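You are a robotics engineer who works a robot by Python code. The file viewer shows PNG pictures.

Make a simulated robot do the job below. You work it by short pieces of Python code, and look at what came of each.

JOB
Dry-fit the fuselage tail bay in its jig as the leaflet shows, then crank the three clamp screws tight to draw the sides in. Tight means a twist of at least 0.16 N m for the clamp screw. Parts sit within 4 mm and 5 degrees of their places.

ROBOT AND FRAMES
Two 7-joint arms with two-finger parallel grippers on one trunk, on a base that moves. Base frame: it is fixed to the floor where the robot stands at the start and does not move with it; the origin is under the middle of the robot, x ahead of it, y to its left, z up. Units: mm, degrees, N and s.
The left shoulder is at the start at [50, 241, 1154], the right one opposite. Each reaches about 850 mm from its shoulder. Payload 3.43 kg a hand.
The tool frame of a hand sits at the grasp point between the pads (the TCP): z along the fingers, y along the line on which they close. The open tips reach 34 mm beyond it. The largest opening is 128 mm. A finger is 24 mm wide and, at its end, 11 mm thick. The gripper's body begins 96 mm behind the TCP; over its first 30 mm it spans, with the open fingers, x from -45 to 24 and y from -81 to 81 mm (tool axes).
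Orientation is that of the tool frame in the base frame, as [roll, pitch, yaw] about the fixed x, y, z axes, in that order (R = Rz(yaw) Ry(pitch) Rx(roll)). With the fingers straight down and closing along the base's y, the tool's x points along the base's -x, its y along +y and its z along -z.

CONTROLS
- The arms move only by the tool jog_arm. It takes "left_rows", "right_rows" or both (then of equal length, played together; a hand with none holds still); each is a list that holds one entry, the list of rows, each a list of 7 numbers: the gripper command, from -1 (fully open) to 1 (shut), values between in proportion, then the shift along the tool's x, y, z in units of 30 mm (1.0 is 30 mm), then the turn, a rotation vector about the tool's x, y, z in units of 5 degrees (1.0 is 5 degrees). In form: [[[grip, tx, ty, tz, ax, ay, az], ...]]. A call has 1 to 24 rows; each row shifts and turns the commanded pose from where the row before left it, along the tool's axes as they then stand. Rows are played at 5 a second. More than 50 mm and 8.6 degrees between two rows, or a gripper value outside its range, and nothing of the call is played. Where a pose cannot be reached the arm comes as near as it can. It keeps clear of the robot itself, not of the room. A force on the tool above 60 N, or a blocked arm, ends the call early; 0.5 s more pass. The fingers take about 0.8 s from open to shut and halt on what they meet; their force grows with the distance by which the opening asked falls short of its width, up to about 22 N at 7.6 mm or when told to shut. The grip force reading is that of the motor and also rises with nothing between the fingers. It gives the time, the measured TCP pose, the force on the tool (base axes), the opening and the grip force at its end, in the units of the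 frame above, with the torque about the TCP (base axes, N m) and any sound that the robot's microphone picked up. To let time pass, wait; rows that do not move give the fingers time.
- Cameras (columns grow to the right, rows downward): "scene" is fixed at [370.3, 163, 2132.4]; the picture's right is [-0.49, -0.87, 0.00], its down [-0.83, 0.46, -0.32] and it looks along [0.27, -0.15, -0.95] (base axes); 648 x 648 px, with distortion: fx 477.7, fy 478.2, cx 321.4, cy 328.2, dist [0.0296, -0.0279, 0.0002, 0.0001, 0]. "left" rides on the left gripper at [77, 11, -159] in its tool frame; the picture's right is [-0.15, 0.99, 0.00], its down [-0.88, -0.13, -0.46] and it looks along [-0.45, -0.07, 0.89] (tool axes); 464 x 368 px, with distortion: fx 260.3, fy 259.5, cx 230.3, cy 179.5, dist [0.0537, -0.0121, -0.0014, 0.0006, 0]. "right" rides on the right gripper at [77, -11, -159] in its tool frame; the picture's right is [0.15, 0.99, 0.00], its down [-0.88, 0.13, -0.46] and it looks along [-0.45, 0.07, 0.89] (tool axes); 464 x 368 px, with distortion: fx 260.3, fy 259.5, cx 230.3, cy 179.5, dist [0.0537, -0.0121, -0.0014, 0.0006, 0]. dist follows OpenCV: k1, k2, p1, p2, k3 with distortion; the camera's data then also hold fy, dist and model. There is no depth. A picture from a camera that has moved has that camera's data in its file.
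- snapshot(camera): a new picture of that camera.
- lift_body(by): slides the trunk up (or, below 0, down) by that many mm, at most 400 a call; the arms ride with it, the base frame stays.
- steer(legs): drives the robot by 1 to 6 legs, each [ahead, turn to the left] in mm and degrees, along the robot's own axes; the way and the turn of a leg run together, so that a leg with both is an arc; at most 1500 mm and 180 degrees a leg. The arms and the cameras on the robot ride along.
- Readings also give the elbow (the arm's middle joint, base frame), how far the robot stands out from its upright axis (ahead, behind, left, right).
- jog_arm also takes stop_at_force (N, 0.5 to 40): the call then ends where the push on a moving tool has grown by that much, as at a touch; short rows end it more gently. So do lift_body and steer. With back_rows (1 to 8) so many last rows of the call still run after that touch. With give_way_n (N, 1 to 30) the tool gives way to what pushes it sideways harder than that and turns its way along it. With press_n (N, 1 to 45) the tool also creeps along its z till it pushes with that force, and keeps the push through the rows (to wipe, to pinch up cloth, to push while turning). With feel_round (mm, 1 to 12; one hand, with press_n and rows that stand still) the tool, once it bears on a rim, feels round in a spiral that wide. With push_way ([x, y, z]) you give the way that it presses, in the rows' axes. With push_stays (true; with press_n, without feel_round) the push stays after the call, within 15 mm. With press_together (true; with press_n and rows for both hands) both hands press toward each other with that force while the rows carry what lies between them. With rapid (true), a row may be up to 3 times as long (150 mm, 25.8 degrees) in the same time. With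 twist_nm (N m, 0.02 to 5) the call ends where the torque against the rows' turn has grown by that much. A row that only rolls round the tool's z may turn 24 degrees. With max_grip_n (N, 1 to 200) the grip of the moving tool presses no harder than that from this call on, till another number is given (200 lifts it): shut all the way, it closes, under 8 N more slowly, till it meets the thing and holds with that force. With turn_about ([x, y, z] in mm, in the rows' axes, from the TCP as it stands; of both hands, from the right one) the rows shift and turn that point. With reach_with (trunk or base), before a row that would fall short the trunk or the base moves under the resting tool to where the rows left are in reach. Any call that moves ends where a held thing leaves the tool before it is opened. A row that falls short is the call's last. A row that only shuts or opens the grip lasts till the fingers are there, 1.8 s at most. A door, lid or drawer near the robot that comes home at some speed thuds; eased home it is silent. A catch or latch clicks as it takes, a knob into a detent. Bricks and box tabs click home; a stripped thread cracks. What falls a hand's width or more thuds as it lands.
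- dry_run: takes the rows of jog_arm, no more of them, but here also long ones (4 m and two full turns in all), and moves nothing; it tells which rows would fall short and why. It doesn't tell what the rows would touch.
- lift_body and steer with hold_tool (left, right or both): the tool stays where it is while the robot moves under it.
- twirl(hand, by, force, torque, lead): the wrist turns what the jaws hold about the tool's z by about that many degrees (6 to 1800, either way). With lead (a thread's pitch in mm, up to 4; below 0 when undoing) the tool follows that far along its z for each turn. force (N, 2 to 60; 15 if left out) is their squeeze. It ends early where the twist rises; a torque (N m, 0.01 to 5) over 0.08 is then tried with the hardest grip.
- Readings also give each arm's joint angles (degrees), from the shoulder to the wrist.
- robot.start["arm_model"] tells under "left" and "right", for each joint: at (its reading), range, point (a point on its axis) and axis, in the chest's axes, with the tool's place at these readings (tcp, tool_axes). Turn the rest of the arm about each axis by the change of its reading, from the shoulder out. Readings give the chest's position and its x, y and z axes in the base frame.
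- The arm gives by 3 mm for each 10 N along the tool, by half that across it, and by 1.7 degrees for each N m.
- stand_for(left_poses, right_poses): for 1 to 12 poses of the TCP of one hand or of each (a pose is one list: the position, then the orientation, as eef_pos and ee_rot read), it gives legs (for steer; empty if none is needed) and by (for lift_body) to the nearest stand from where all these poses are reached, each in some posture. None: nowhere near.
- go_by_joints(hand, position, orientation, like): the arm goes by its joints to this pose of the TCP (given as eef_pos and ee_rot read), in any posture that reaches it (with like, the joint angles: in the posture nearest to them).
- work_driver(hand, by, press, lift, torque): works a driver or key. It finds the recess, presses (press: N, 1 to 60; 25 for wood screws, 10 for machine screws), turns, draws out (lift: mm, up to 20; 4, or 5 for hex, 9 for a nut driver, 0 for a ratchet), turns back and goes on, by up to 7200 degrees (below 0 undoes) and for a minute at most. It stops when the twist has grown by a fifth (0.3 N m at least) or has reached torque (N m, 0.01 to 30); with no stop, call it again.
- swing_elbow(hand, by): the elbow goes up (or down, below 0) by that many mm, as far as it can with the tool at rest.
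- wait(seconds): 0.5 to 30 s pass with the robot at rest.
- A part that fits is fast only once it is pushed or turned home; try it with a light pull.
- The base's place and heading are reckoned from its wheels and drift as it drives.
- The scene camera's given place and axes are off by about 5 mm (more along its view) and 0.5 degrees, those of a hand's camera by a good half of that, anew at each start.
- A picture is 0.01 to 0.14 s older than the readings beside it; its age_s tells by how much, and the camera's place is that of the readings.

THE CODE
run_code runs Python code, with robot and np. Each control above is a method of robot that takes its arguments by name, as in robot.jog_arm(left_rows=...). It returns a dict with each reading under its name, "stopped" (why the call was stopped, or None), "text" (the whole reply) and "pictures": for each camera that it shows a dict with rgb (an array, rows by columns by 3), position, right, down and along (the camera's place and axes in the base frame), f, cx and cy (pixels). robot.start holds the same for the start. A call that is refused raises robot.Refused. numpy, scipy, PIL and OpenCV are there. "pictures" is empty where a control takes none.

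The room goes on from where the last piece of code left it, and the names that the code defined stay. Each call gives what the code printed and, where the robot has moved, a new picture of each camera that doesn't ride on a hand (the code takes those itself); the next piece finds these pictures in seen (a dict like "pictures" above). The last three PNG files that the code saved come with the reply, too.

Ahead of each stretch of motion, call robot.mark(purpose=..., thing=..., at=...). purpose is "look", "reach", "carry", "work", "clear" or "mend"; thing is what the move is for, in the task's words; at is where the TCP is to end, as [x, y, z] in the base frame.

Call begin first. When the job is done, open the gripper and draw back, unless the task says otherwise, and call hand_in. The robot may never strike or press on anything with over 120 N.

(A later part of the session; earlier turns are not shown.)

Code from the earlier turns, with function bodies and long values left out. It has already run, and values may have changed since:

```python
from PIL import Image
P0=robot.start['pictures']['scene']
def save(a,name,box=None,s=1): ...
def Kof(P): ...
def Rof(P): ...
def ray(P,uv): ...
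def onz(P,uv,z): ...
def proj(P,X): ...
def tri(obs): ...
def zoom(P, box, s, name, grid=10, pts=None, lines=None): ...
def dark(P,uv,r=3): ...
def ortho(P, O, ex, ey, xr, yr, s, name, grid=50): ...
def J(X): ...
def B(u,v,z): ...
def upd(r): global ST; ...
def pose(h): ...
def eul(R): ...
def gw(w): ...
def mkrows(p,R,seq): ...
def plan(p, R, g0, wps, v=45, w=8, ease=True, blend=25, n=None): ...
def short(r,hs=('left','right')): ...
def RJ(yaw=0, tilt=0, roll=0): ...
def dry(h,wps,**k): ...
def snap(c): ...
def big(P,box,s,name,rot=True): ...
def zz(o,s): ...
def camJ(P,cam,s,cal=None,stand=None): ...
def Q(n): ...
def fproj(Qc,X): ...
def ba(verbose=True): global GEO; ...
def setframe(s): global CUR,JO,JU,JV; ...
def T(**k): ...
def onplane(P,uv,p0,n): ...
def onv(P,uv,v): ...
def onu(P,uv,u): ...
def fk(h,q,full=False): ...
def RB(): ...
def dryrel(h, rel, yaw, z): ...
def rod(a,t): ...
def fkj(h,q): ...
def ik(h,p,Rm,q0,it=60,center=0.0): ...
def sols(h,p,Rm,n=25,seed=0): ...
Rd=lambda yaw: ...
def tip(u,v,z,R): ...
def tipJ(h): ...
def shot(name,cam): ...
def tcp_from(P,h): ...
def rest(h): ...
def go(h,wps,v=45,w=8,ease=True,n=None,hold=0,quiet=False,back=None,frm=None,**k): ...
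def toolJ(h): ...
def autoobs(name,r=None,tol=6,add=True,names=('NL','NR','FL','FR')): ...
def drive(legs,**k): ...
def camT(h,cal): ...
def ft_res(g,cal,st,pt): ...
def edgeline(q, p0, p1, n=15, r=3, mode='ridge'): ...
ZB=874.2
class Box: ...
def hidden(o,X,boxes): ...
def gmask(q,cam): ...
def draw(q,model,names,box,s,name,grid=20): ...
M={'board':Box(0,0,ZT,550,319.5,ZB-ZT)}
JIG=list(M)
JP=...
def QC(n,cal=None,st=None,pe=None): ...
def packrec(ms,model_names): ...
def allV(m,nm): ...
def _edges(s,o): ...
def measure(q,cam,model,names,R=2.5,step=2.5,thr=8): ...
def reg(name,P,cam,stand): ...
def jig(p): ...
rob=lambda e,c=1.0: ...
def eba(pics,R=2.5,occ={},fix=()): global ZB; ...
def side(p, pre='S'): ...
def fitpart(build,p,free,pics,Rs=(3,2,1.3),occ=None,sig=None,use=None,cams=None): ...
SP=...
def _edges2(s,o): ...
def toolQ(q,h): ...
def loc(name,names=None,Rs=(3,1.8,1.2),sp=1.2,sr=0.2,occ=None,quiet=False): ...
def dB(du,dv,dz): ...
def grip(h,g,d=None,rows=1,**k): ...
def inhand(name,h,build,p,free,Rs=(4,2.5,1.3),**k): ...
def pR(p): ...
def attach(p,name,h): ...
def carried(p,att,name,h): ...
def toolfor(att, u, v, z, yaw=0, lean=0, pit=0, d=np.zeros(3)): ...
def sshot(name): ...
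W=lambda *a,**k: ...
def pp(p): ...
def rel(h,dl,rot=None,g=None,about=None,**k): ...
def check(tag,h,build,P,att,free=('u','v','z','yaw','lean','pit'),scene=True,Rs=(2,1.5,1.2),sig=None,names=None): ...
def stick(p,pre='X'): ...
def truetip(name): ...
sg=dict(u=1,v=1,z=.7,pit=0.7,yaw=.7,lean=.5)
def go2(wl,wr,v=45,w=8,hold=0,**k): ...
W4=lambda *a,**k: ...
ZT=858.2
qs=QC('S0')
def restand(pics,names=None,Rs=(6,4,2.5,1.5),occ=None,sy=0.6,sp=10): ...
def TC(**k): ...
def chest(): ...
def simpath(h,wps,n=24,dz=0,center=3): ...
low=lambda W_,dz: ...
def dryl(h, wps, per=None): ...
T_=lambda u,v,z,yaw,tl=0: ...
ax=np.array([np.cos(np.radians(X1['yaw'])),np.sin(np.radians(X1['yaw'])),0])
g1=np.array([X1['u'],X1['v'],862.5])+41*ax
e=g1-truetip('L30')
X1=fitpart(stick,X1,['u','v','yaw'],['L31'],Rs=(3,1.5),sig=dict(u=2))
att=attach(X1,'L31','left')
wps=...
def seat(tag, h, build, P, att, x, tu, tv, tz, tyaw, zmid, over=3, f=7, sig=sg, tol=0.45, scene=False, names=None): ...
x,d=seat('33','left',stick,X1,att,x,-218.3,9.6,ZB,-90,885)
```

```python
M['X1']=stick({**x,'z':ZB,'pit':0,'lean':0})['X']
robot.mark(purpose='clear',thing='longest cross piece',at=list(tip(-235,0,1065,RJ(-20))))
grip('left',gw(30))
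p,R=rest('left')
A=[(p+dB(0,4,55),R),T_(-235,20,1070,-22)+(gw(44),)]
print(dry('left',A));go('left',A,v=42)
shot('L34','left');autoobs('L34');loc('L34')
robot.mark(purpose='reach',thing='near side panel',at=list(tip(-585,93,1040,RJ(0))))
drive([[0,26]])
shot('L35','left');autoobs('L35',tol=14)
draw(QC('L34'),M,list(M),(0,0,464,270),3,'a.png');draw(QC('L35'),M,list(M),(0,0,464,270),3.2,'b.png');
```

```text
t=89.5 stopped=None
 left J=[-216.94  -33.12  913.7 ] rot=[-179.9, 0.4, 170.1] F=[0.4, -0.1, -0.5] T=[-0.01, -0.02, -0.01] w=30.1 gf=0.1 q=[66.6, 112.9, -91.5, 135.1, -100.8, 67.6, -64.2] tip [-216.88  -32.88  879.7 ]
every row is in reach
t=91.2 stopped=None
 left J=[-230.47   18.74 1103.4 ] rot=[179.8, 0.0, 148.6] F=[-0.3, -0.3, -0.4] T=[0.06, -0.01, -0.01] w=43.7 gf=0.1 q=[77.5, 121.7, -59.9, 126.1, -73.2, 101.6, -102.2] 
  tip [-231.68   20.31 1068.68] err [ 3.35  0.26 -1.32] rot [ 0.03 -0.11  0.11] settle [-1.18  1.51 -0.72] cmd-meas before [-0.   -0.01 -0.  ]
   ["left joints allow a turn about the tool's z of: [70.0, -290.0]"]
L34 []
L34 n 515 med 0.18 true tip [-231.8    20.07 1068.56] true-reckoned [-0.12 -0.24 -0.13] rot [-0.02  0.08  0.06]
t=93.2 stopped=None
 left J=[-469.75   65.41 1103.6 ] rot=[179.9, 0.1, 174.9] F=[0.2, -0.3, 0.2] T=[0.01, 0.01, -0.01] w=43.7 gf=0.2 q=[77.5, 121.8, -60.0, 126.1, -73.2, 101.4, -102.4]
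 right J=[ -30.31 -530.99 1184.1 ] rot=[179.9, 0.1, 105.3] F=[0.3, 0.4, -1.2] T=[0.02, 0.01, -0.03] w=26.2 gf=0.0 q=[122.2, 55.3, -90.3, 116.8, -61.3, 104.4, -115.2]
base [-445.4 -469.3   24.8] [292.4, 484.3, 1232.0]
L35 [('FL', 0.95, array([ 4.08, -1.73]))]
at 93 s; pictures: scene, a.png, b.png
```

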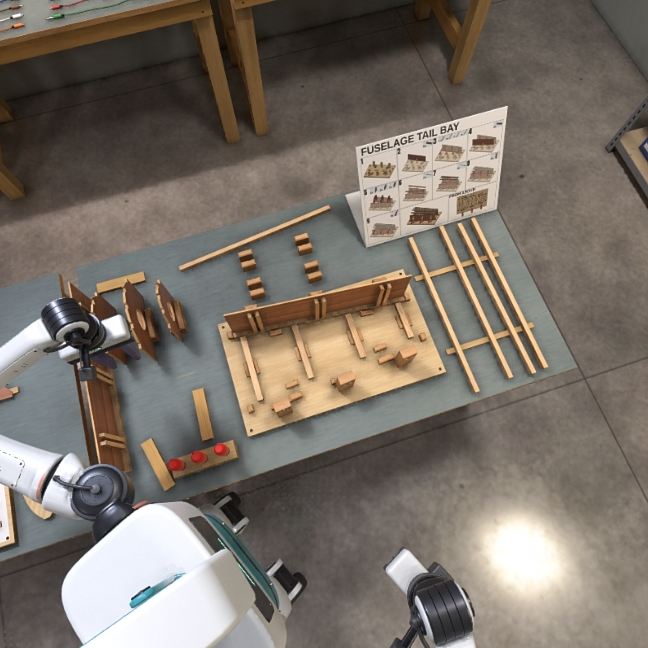

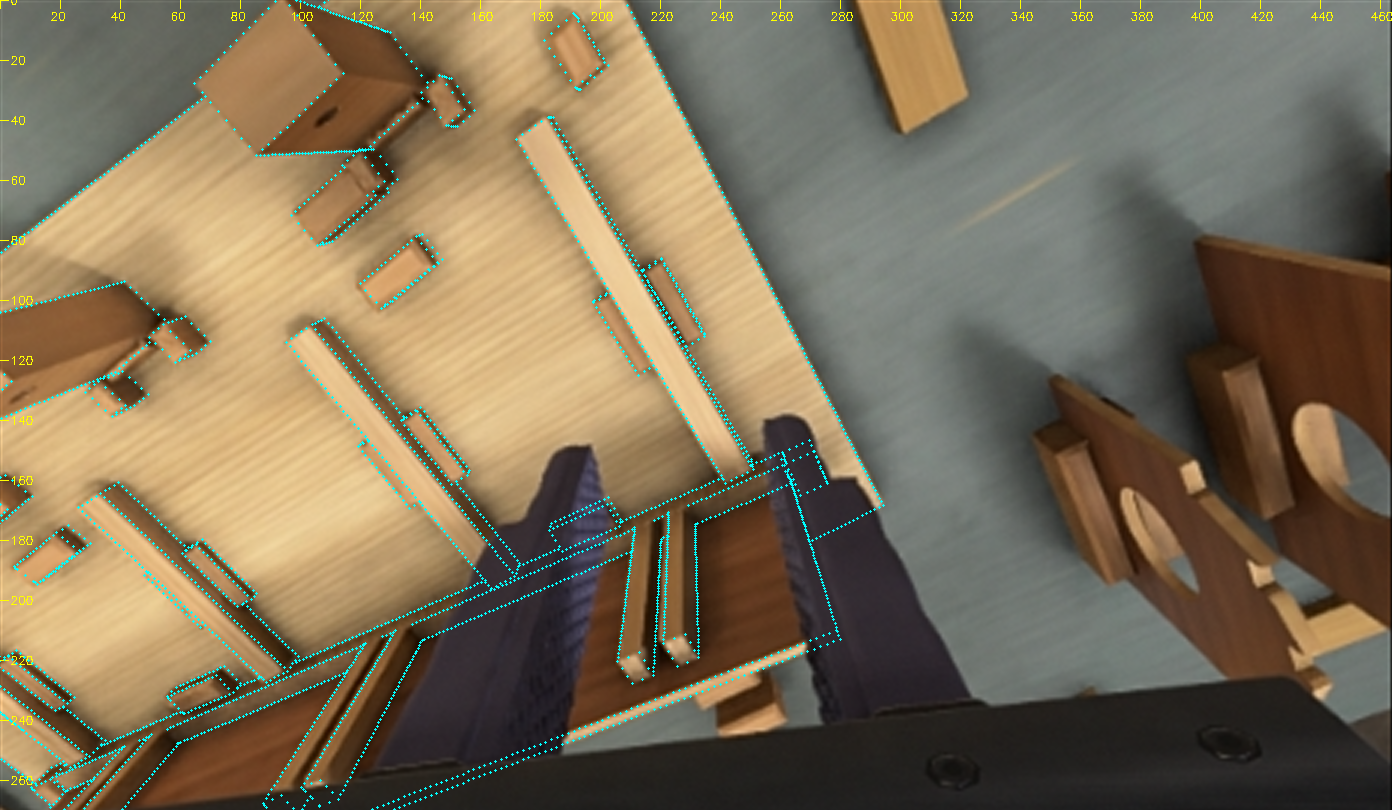

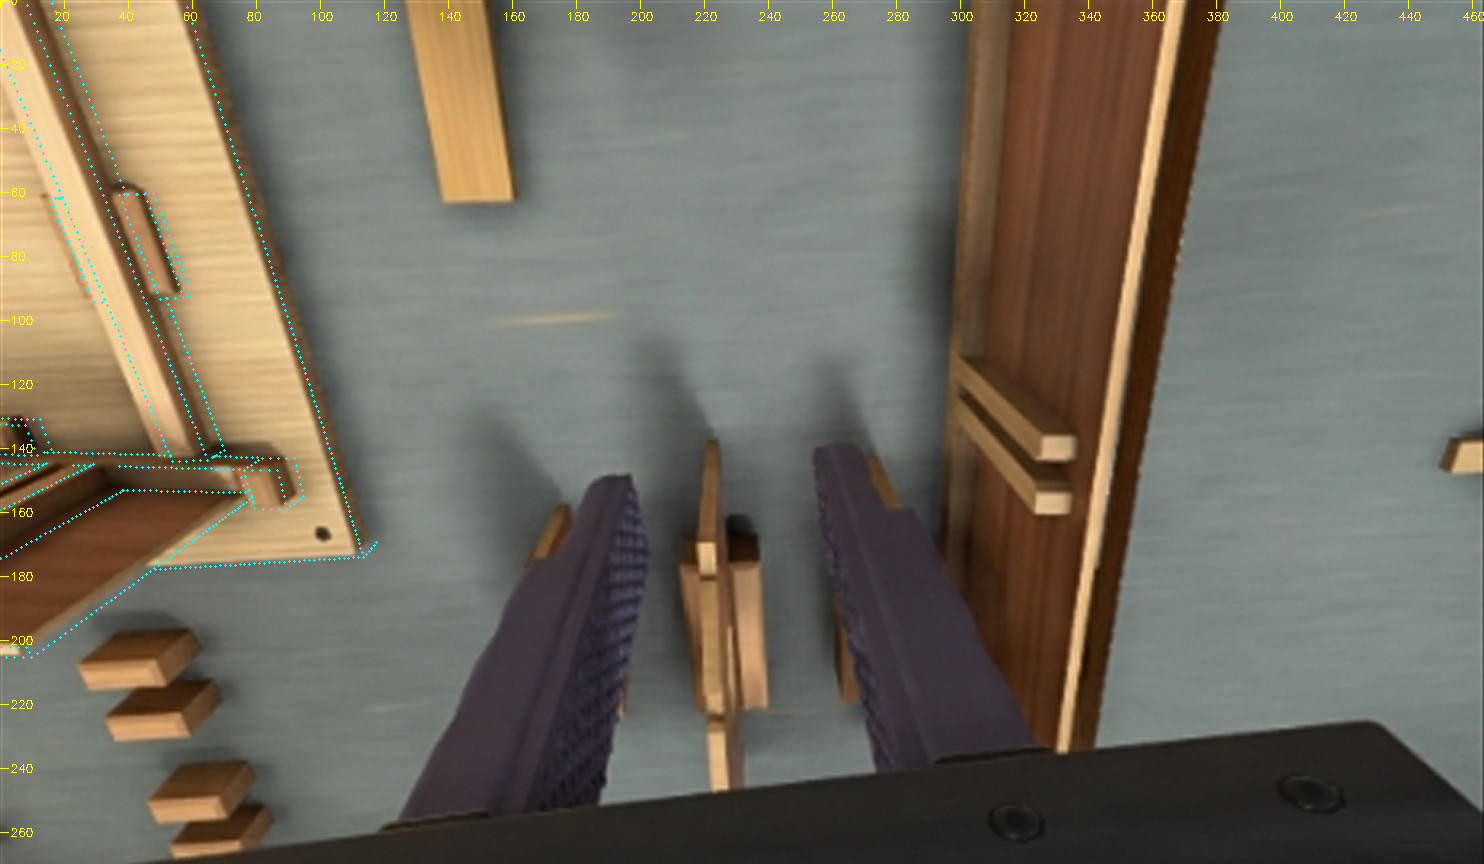

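```python
PIN=JIG+['X1','X2','X3','X4']
restand(['L35'],names=PIN,Rs=(4,2.5,1.5));d=loc('L35',names=PIN)
SP.update(H=150,hl=15.5,d=11.8,gh=135.6,z=ZT)
FO={'fa':Box(-543,217,ZT,8,172,150),'fb':Box(-462,215,ZT,8,200,150)}
NS=fitpart(side,{**SP,'u':-592,'v':93.5,'yaw':90,'lean':0,'pit':0},['u','v','yaw'],['S28','L35'],Rs=(4,2.5,1.5),occ={**M,**FO})
NS=fitpart(side,NS,['u','v','yaw','lean','H','gh'],['S28','L35'],Rs=(1.5,),occ={**M,**FO})
nm=list(side(NS))
draw(QC('L35'),{**M,**FO,**side(NS)},nm,(270,0,400,250),4,'a.png');draw(QC('S28'),{**M,**FO,**side(NS)},nm,(55,270,150,480),5,'b.png');
Rn=RJ(NS['yaw']-90);gn=np.array([NS['u']+8,NS['v'],977.5])
A=[T_(-560,88,1062,2),(tip(gn[0],gn[1],1035,Rn),Rn,gw(40))]
print(dryl('left',A+[(tip(*gn,Rn),Rn),T_(gn[0],gn[1],1060,0),T_(gn[0],gn[1],1160,0),T_(-500,140,1165,30),T_(-380,150,1165,60),T_(-200,100,1165,88),T_(0,-65,1150,95),T_(0,-70,995,95)],per=1))
```

```text
restand [-4.21  1.81  0.  ] base [-449.6 -467.5   24.8]
L35 n 278 med 0.45 true tip [-473.54   65.98 1067.18] true-reckoned [ 1.06  0.44 -1.43] rot [0.03 0.03 0.02]
{'S28': (287, 0.13), 'L35': (161, 0.23)}
u=-592.81(0.09) v=94.33(0.29) yaw=90.00(0.05)
{'S28': (287, 0.14), 'L35': (161, 0.19)}
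u=-592.68(0.37) v=94.38(0.59) yaw=90.00(0.05) lean=-0.09(0.34) H=149.84(1.84) gh=135.24(1.70)
left hand would fall short: row 9, 10 (row 9: joint 1, 2 at its end (1 is at the shoulder); short by 77.0 mm and 2.0 degrees; another posture of the arm reaches the last pose; with reach_with the robot looks for a place from which the rows are in reach)
at 93 s; pictures: scene, a.png, b.png
```

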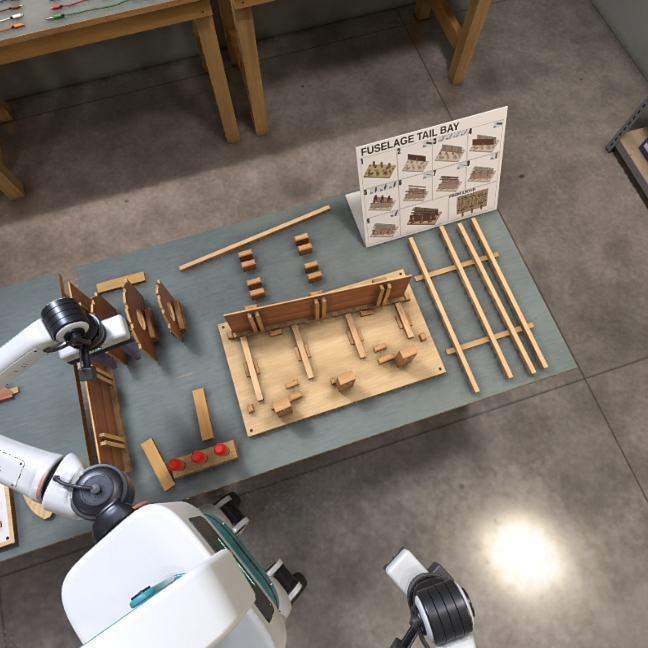

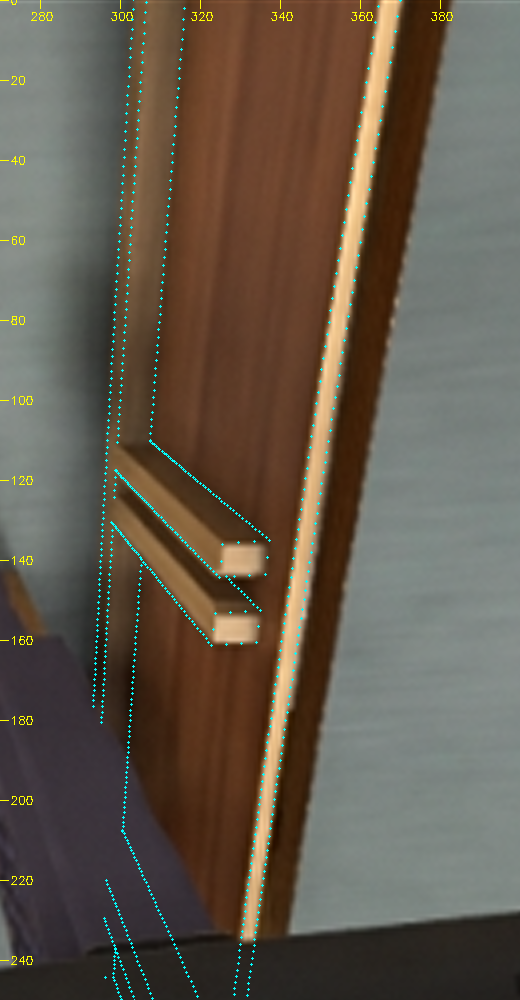

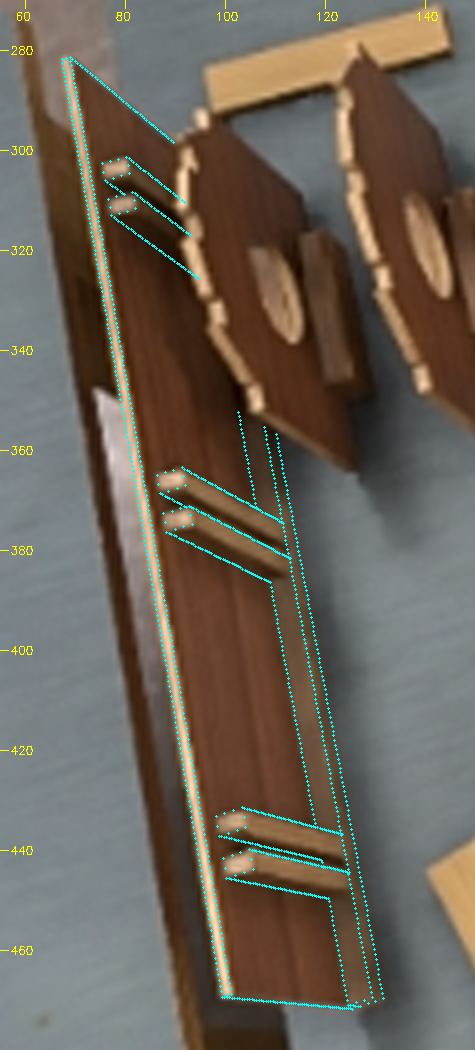

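```python
car=[T_(gn[0],gn[1],1050,0),T_(-580,86,1055,25),T_(-560,65,1055,58),T_(-490,25,1055,86),T_(-350,15,1050,90),T_(-150,-5,1045,92),T_(-20,-50,1040,95),T_(0,-68,1022,95),T_(0,-72,995,95)]
print(dryl('left',A+[(tip(*gn,Rn),Rn)]+car,per=1))
for uv in((10,392),(40,503),(5,470)): print(onz(qs,uv,ZT+10))
zoom(P0,(0,370,120,570),5,'a.png');
```

```text
every row is in reach
[-839.85  147.23  868.2 ]
[-800.91 -154.71  868.2 ]
[-873.91  -49.14  868.2 ]
at 93 s; pictures: scene, a.png
```

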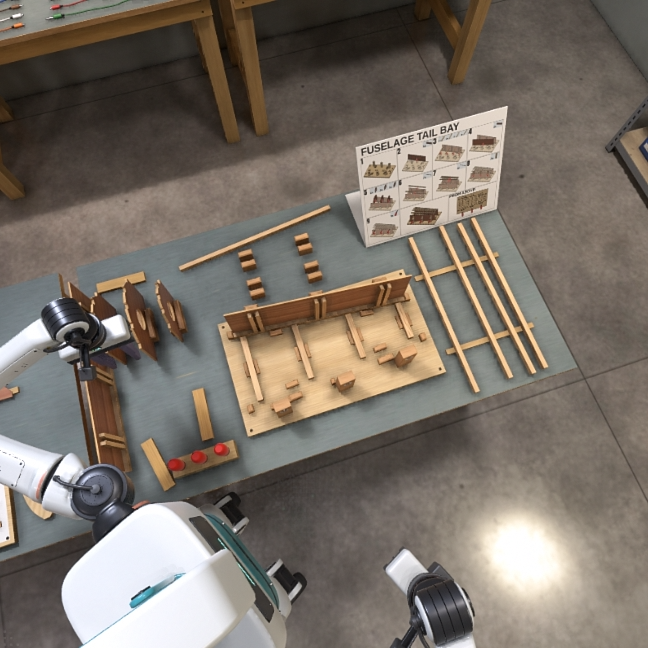

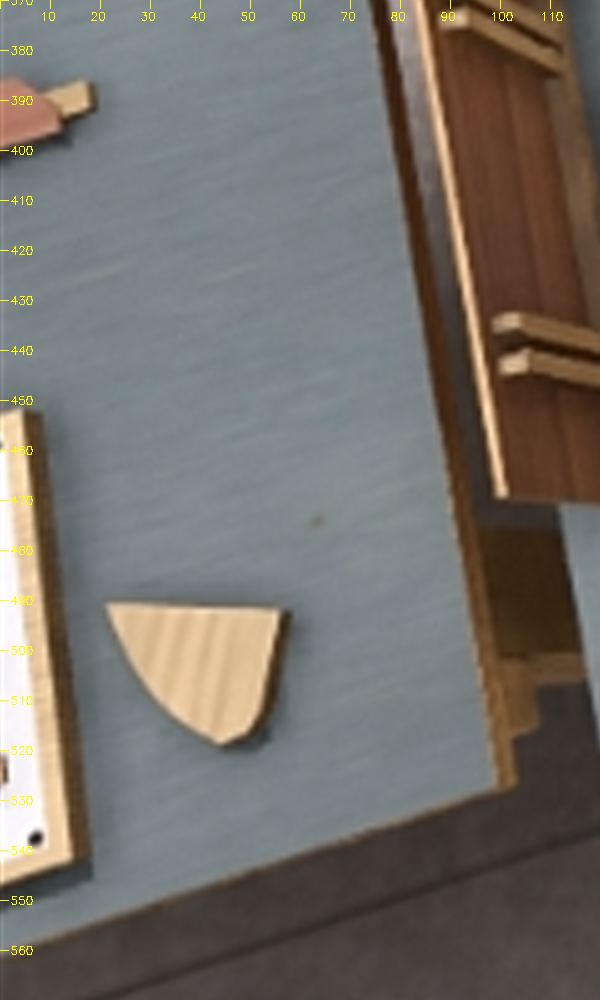

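```python
go('left',A,v=30)
shot('L36','left');autoobs('L36');d=loc('L36',names=PIN)
n36=fitpart(side,NS,['u','v','yaw'],['L36'],Rs=(4,2.5,1.5),occ={**M,**FO},sig=dict(yaw=.3))
draw(QC('L36'),{**M,**FO,**side(n36)},nm+PIN,(0,0,464,270),3.2,'a.png');
```

```text
t=95.0 stopped=None
 left J=[-586.14   94.91 1069.4 ] rot=[-179.9, 0.0, 170.4] F=[0.2, 1.2, 0.8] T=[-0.02, -0.01, -0.01] w=40.0 gf=0.0 q=[80.2, 139.1, -71.5, 119.7, -77.5, 96.6, -132.1] 
  tip [-585.85   94.82 1034.2 ] err [-1.29  0.5  -0.8 ] rot [-0.18  0.13 -0.02] settle [ 0.17 -0.04 -1.2 ] cmd-meas before None
   ["left joints allow a turn about the tool's z of: [40.0, -310.0]"]
L36 [('FL', 0.95, array([0.64, 0.75]))]
L36 n 24 med 0.70 true tip [-585.91   94.4  1034.01] true-reckoned [-0.06 -0.42 -0.2 ] rot [-0.07  0.02  0.01]
{'L36': (118, 0.13)}
u=-593.94(0.11) v=95.34(0.34) yaw=89.91(0.09)
at 95 s; pictures: scene, a.png
```

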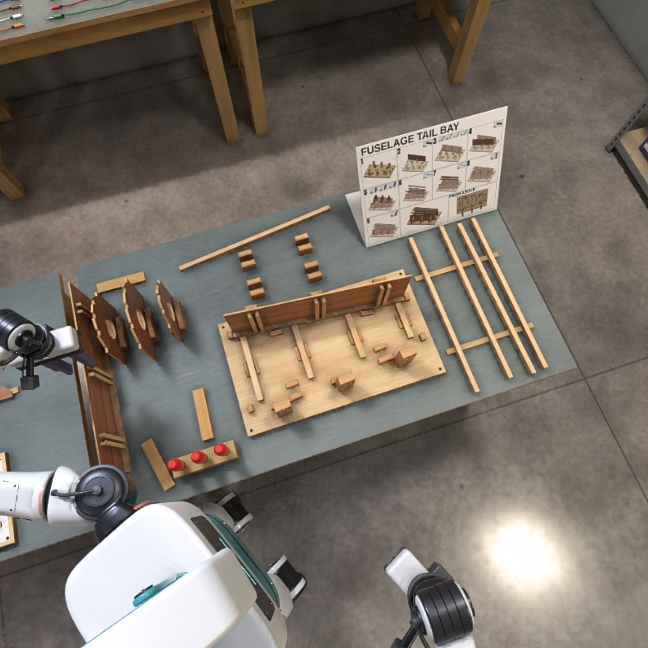

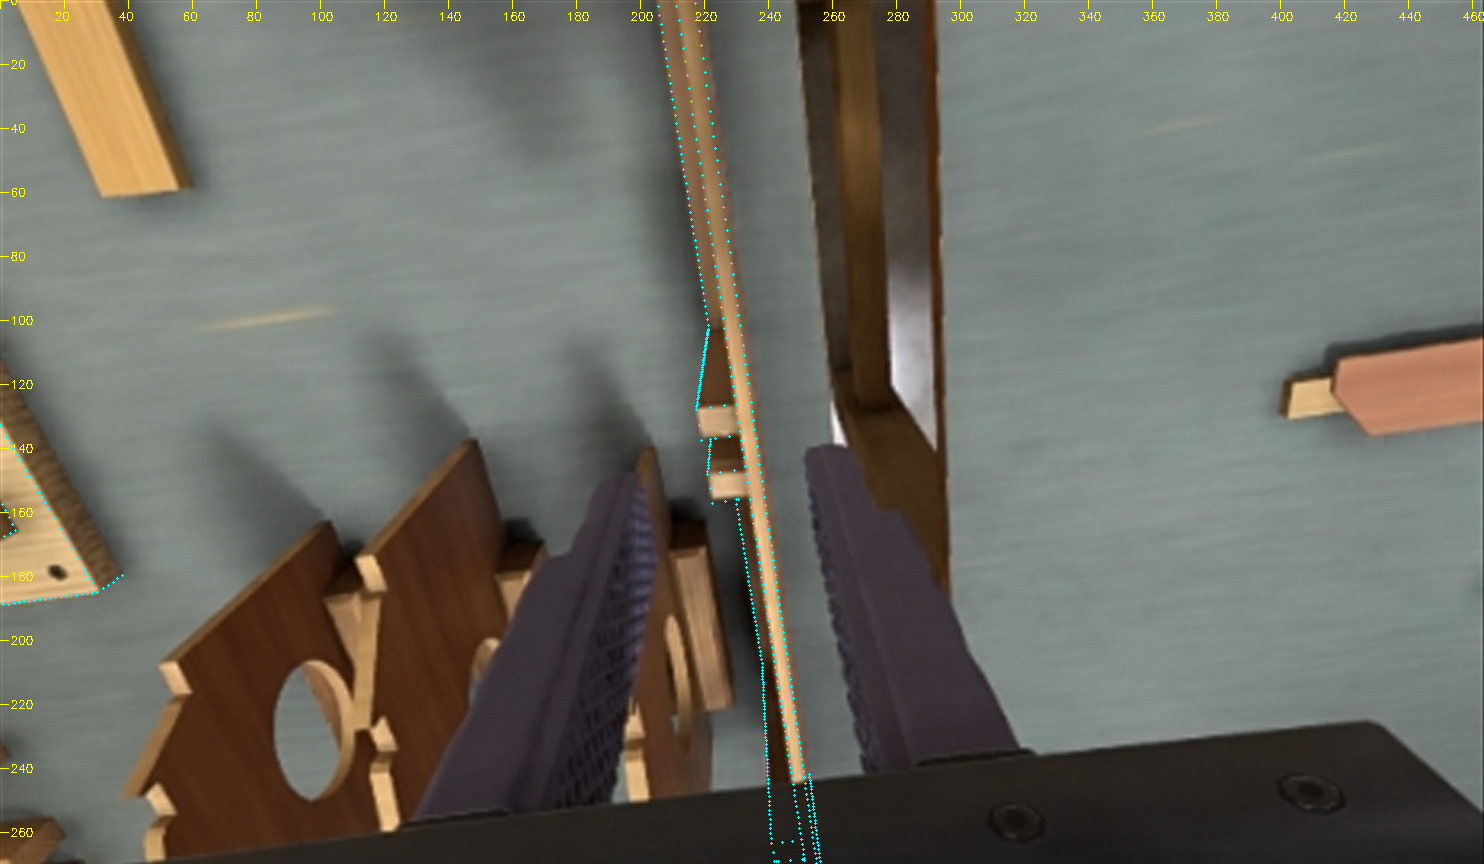

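```python
gn=np.array([n36['u']+8,n36['v'],970.5]);e=gn-truetip('L36')
rel('left',[e],rot=(0,0,0),g=gw(32),v=14)
shot('L37','left');autoobs('L37');d=loc('L37',names=PIN)
n37=fitpart(side,n36,['u','v','yaw'],['L37'],Rs=(4,2.5,1.5),occ={**M,**FO},sig=dict(yaw=.3))
e=np.array([n37['u']+8,n37['v'],0])-truetip('L37');print(e)
grip('left',1.0,d=(e[0],0,0))
shot('L38','left');d=loc('L38',names=PIN)
n38=fitpart(side,n37,['u','v','yaw','lean'],['L38'],Rs=(3,2,1.5),occ={**M,**FO},sig=dict(yaw=.3,lean=.7,u=2,v=1))
att=attach(n38,'L38','left');print(att)
robot.mark(purpose='carry',thing='near side panel',at=list(tip(0,-72,988,RJ(95))))
rel('left',[(-2,0,70)],v=22,hold=1)
n39,d=check('39','left',side,SP,att,names=PIN)
draw(QC('L39'),{**M,**FO,**side(n39)},nm+PIN,(130,0,330,250),4,'a.png');
```

```text
t=96.6 stopped=None
 left J=[-584.93   96.74 1005.7 ] rot=[-180.0, -0.2, 170.4] F=[0.3, -0.9, 0.4] T=[-0.04, 0.0, -0.01] w=31.7 gf=0.1 q=[82.6, 138.8, -84.7, 121.4, -84.9, 87.5, -131.9] 
  tip [-586.94   95.58  973.01] err [-0.95 -0.11  2.32] rot [0.2  0.08 0.05] settle [-2.02 -1.03  1.31] cmd-meas before [ 1.29 -0.5   0.8 ]
   ["left joints allow a turn about the tool's z of: [40.0, -320.0]"]
L37 []
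L37 n 1 med 0.57 true tip [-586.85   95.43  972.99] true-reckoned [ 0.09 -0.16 -0.02] rot [-0.01 -0.01 -0.02]
{'L37': (99, 0.23)}
u=-595.65(0.11) v=95.23(0.31) yaw=89.88(0.11)
[  -0.8    -0.2  -972.99]
t=97.6 stopped=None
 left J=[-586.56   96.77 1006.9 ] rot=[-179.9, -0.2, 170.3] F=[-0.1, 0.0, 0.7] T=[-0.05, 0.04, -0.05] w=15.6 gf=21.6 q=[82.6, 138.9, -84.7, 121.3, -84.8, 87.5, -132.2] tip [-586.5    96.65  972.9 ]
L38 n 1 med 0.70 true tip [-586.3    96.67  971.8 ] true-reckoned [ 0.15 -0.26 -0.03] rot [-0.02 -0.01 -0.03]
{'L38': (75, 0.22)}
u=-594.25(0.27) v=95.25(0.27) yaw=89.87(0.12) lean=0.02(0.13)
(array([  0.96,   8.15, 147.59]), array([[-1., -0.,  0.],
       [-0.,  1., -0.],
       [-0., -0., -1.]]))
t=99.0 stopped=None
 left J=[-588.21   97.5  1078.2 ] rot=[-180.0, -0.2, 170.4] F=[-1.1, -0.5, -2.9] T=[0.0, -0.01, 0.01] w=15.6 gf=22.2 q=[80.4, 138.7, -70.6, 118.6, -77.2, 97.9, -132.6] 
  tip [-588.8    97.73 1043.06] err [-0.28  0.82  1.23] rot [0.12 0.01 0.05] settle [-0.57  0.37 -1.14] cmd-meas before [ 0.5  -1.24 -1.13]
   ["left joints allow a turn about the tool's z of: [40.0, -310.0]"]
L39 n 27 med 0.07 true tip [-587.92   97.08 1043.21] true-reckoned [ 0.88 -0.65  0.14] rot [-0.06 -0.1  -0.09]
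carried u=-595.94 v=95.52 z=929.61 yaw=89.87 lean=0.05 pit=0.07
{'L39': (61, 0.38), 'S39': (329, 0.18)}
u=-595.95(0.26) v=96.27(0.44) z=927.39(0.49) yaw=90.03(0.08) lean=0.25(0.12) pit=-0.06(0.18)
at 99 s; pictures: scene, a.png
```

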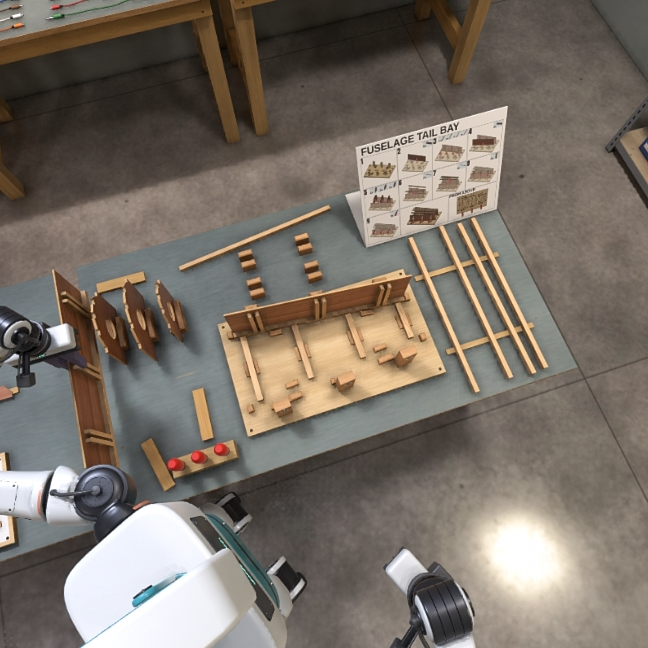

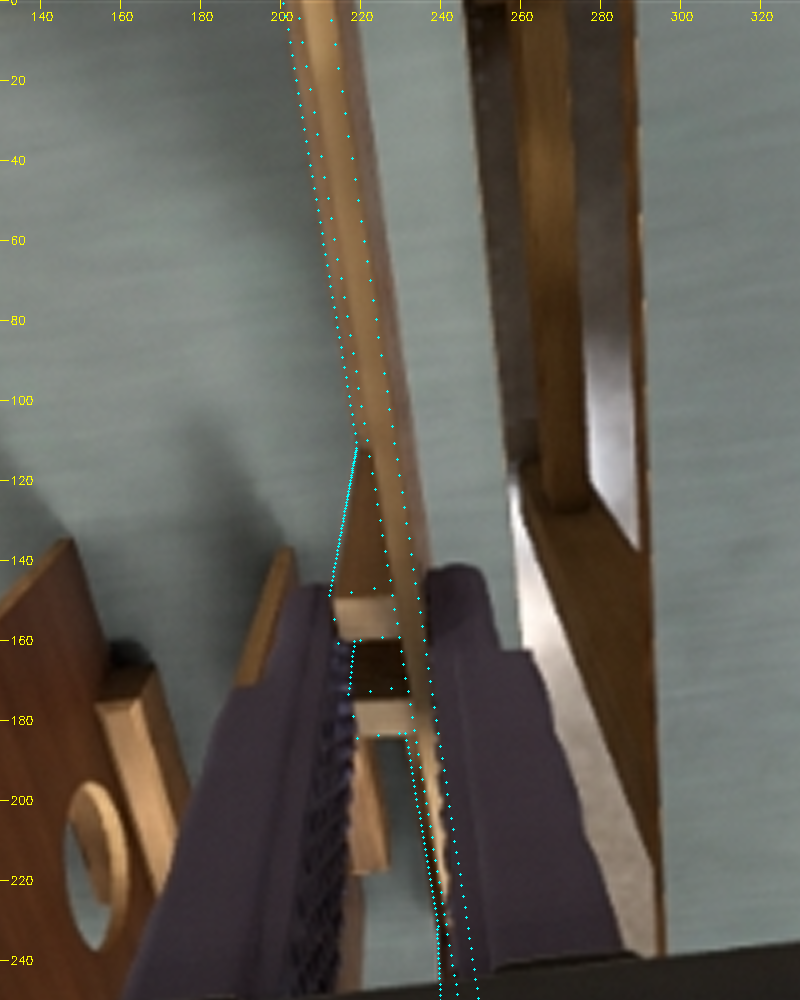

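```python
d=np.zeros(3)
wps=[W(-588,84,935,113),W(-566,58,935,146),W(-495,15,935,175),W(-350,5,932,180),W(-150,-15,928,182),W(-15,-58,925,185),W(0.7,-77,905,185)]
t=dry('left',wps,n=24);print(t)
if t.startswith('every'):
    go('left',wps,v=36,w=6,hold=1)
    shot('L40','left');autoobs('L40')
    n40,d=check('40','left',side,SP,att,names=PIN)
    draw(QC('L40'),{**M,**side(n40)},nm+list(M),(0,0,464,270),3.2,'a.png');draw(QC('S40'),{**M,**side(n40)},nm+JIG,(210,290,450,440),6,'b.png');
```

```text
every row is in reach
t=106.0 stopped=None
 left J=[  -0.29  -71.77 1050.4 ] rot=[-179.5, -0.3, -94.8] F=[0.1, -0.5, -2.5] T=[0.0, 0.02, 0.0] w=15.6 gf=22.2 q=[90.6, 24.8, -78.7, 67.5, -94.6, 100.7, 22.4] 
  tip [   0.28  -71.39 1015.14] err [ 1.57 -2.37 -3.47] rot [-0.28 -0.31 -0.23] settle [ 0.3   0.08 -1.27] cmd-meas before [ 0.28 -0.82 -1.23]
   ["left joints allow a turn about the tool's z of: [190.0, -150.0]"]
L40 []
L40 n 453 med 0.22 true tip [   1.77  -71.96 1015.23] true-reckoned [ 1.49 -0.57  0.1 ] rot [-0.08 -0.14  0.08]
carried u=4.59 v=-79.18 z=901.61 yaw=-175.15 lean=-0.25 pit=0.38
{'L40': (70, 0.3), 'S40': (119, 0.08)}
u=4.27(0.61) v=-79.36(0.28) z=901.14(0.76) yaw=-175.14(0.08) lean=-0.20(0.13) pit=0.11(0.29)
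at 106 s; pictures: scene, a.png, b.png
```

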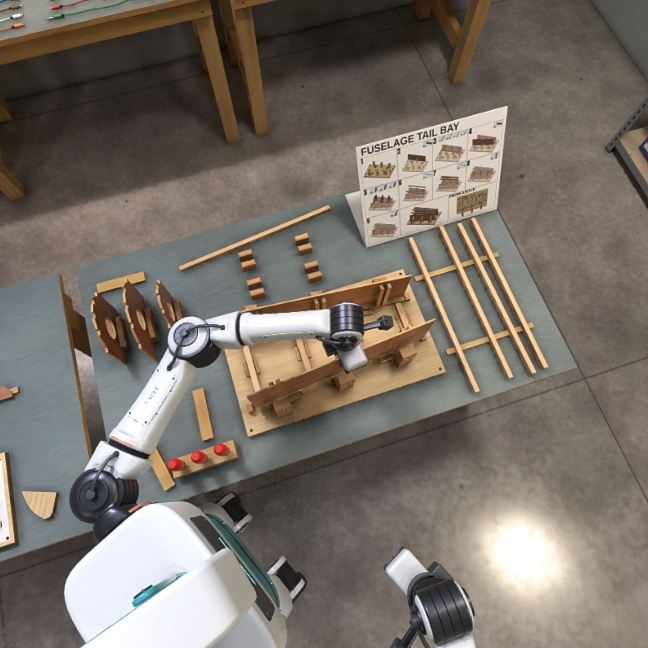

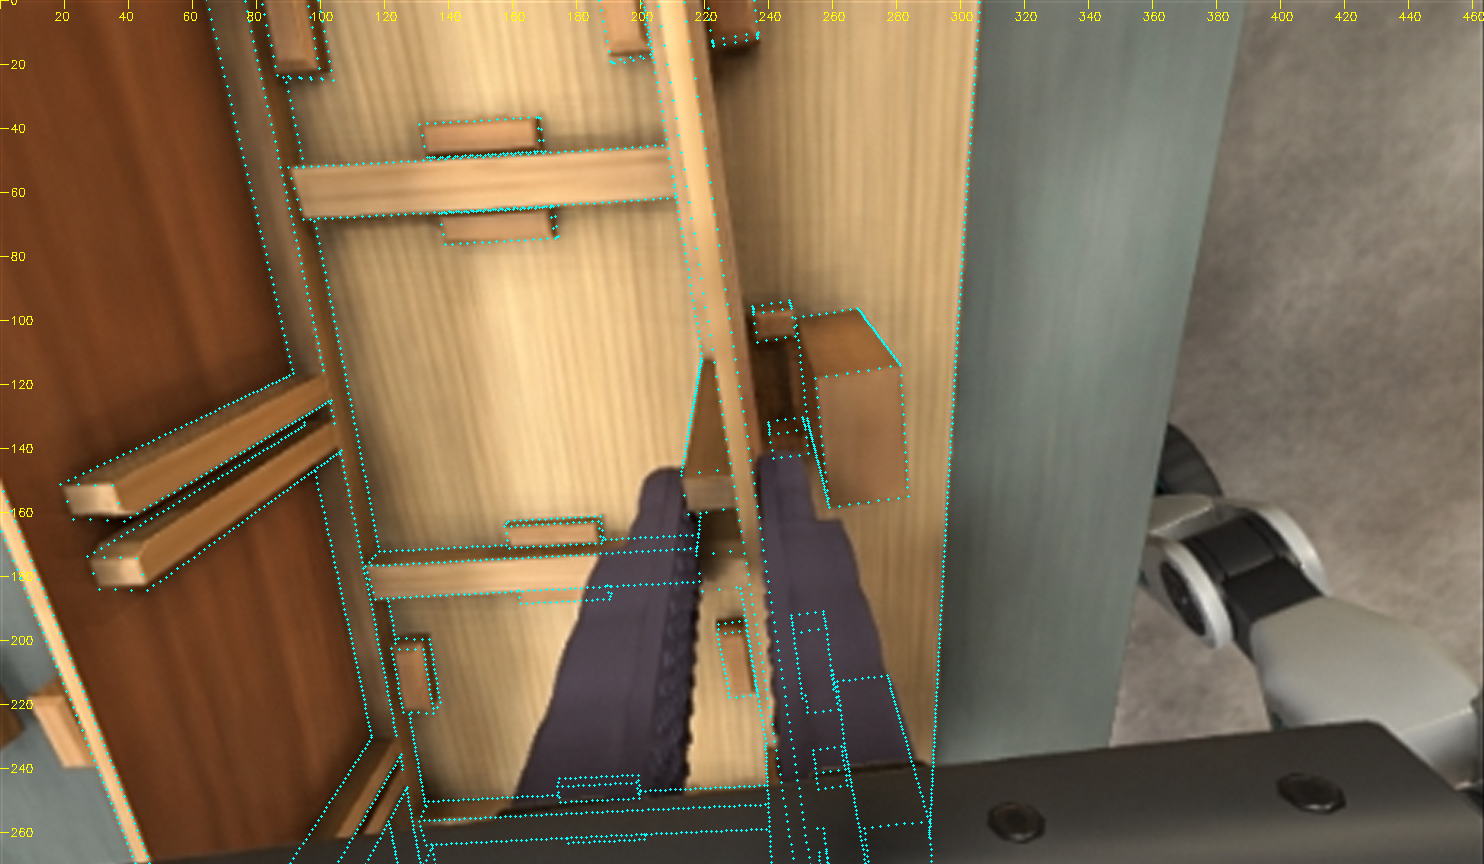

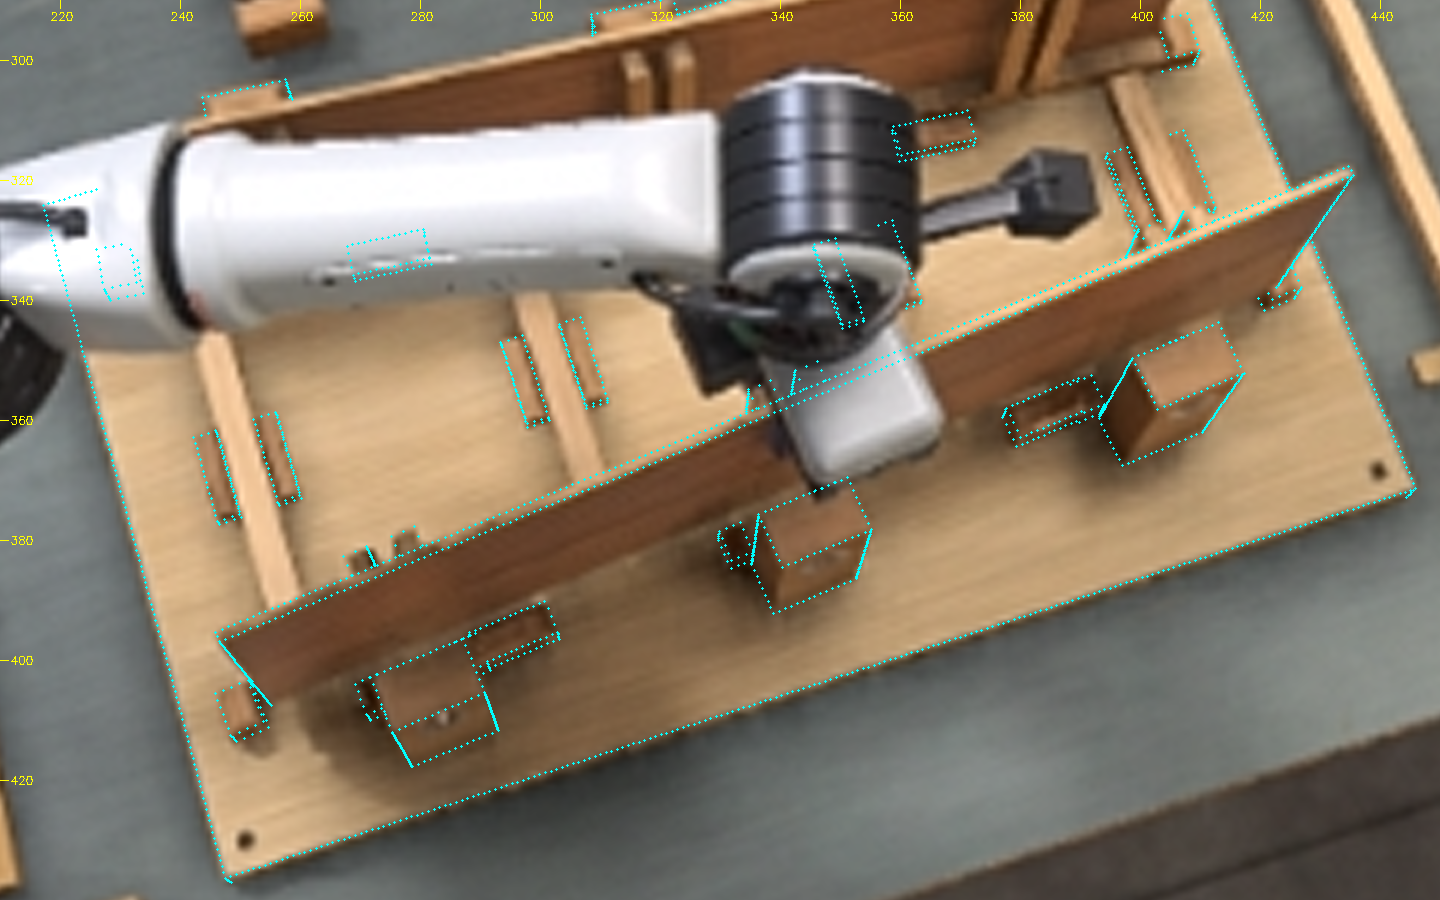

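```python
sgs=dict(u=1,v=1,z=1,pit=0.5,yaw=.5,lean=.7)
n41,d=seat('41','left',side,SP,att,n40,0.7,-80.8,ZB,-175,897.5,f=8,sig=sgs,scene=True,names=PIN)
```

```text
L41a n 463 med 0.22 true tip [  -2.18  -72.77 1011.6 ] true-reckoned [ 1.38 -1.67 -0.26] rot [-0.16 -0.13  0.12]
carried u=0.66 v=-80.15 z=897.99 yaw=-174.63 lean=-0.15 pit=0.35
{'L41a': (65, 0.3), 'S41a': (116, 0.09)}
u=0.25(0.60) v=-80.33(0.28) z=897.33(0.76) yaw=-174.61(0.08) lean=-0.10(0.13) pit=0.03(0.29)
t=109.0 stopped=stopped in row 8 (left hand): the force on the tool changed by as much as was asked; the commanded pose now lies on the row's line, as far along as the tool got
 left J=[  -0.79  -72.97 1032.9 ] rot=[-179.3, -0.6, -95.0] F=[0.1, -3.9, -0.5] T=[-0.06, -0.03, -0.06] w=15.6 gf=22.0 q=[89.0, 25.5, -79.2, 69.3, -95.5, 99.0, 23.2] 
  tip [ -1.5  -72.27 998.92] err [ 1.42 -0.93 11.69] rot [-0.27 -0.3  -0.29] settle [-1.09  0.22  0.01] cmd-meas before [ 0.23 -1.75 -0.37]
   ["left joints allow a turn about the tool's z of: [190.0, -150.0]", "stopped in row 8 (left hand): the force on the tool changed by as much as was asked; the commanded pose now lies on the row's line, as far along as the tool got"]
L41b n 458 med 0.22 true tip [  0.49 -73.9  999.  ] true-reckoned [ 1.99 -1.63  0.08] rot [-0.17 -0.18  0.08]
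carried u=3.77 v=-80.66 z=885.36 yaw=-175.35 lean=-0.46 pit=0.64
{'L41b': (71, 0.4), 'S41b': (108, 0.19)}
u=2.75(0.70) v=-80.54(0.33) z=884.75(0.80) yaw=-175.61(0.10) lean=-0.49(0.14) pit=0.30(0.33)
at 109 s; pictures: scene
```

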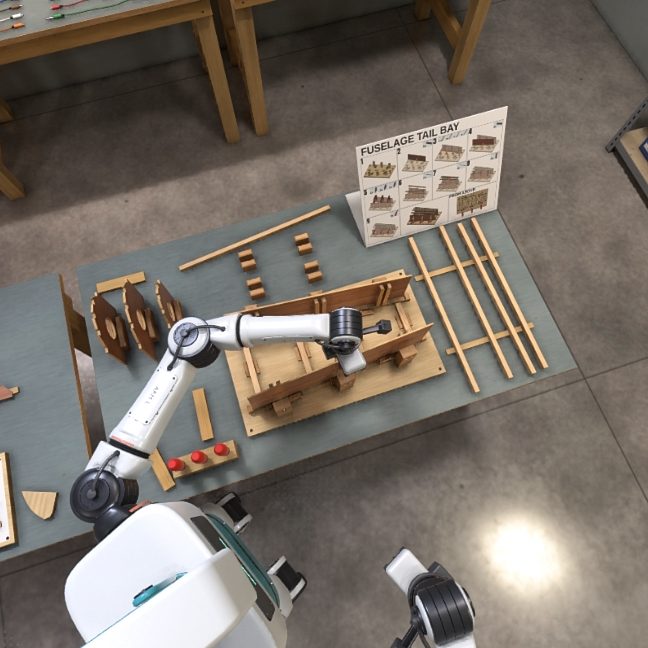

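```python
mm={**M,**side(n41)}
a=draw(QC('S41b'),mm,nm+JIG+['X1'],(235,365,305,425),10,None,grid=10);b=draw(QC('S41b'),mm,nm+JIG+['X4'],(375,305,445,365),10,None,grid=10)
a0=zoom(QC('S41b'),(235,365,305,425),10,'tmp.jpg');b0=zoom(QC('S41b'),(375,305,445,365),10,'tmp.jpg')
Image.fromarray(np.vstack([np.hstack([a,b]),np.hstack([a0,b0])])).save('a.png')
draw(QC('L41b'),mm,nm+list(M),(150,0,310,250),4.5,'b.png');
```

```text
at 109 s; pictures: a.png, b.png
```

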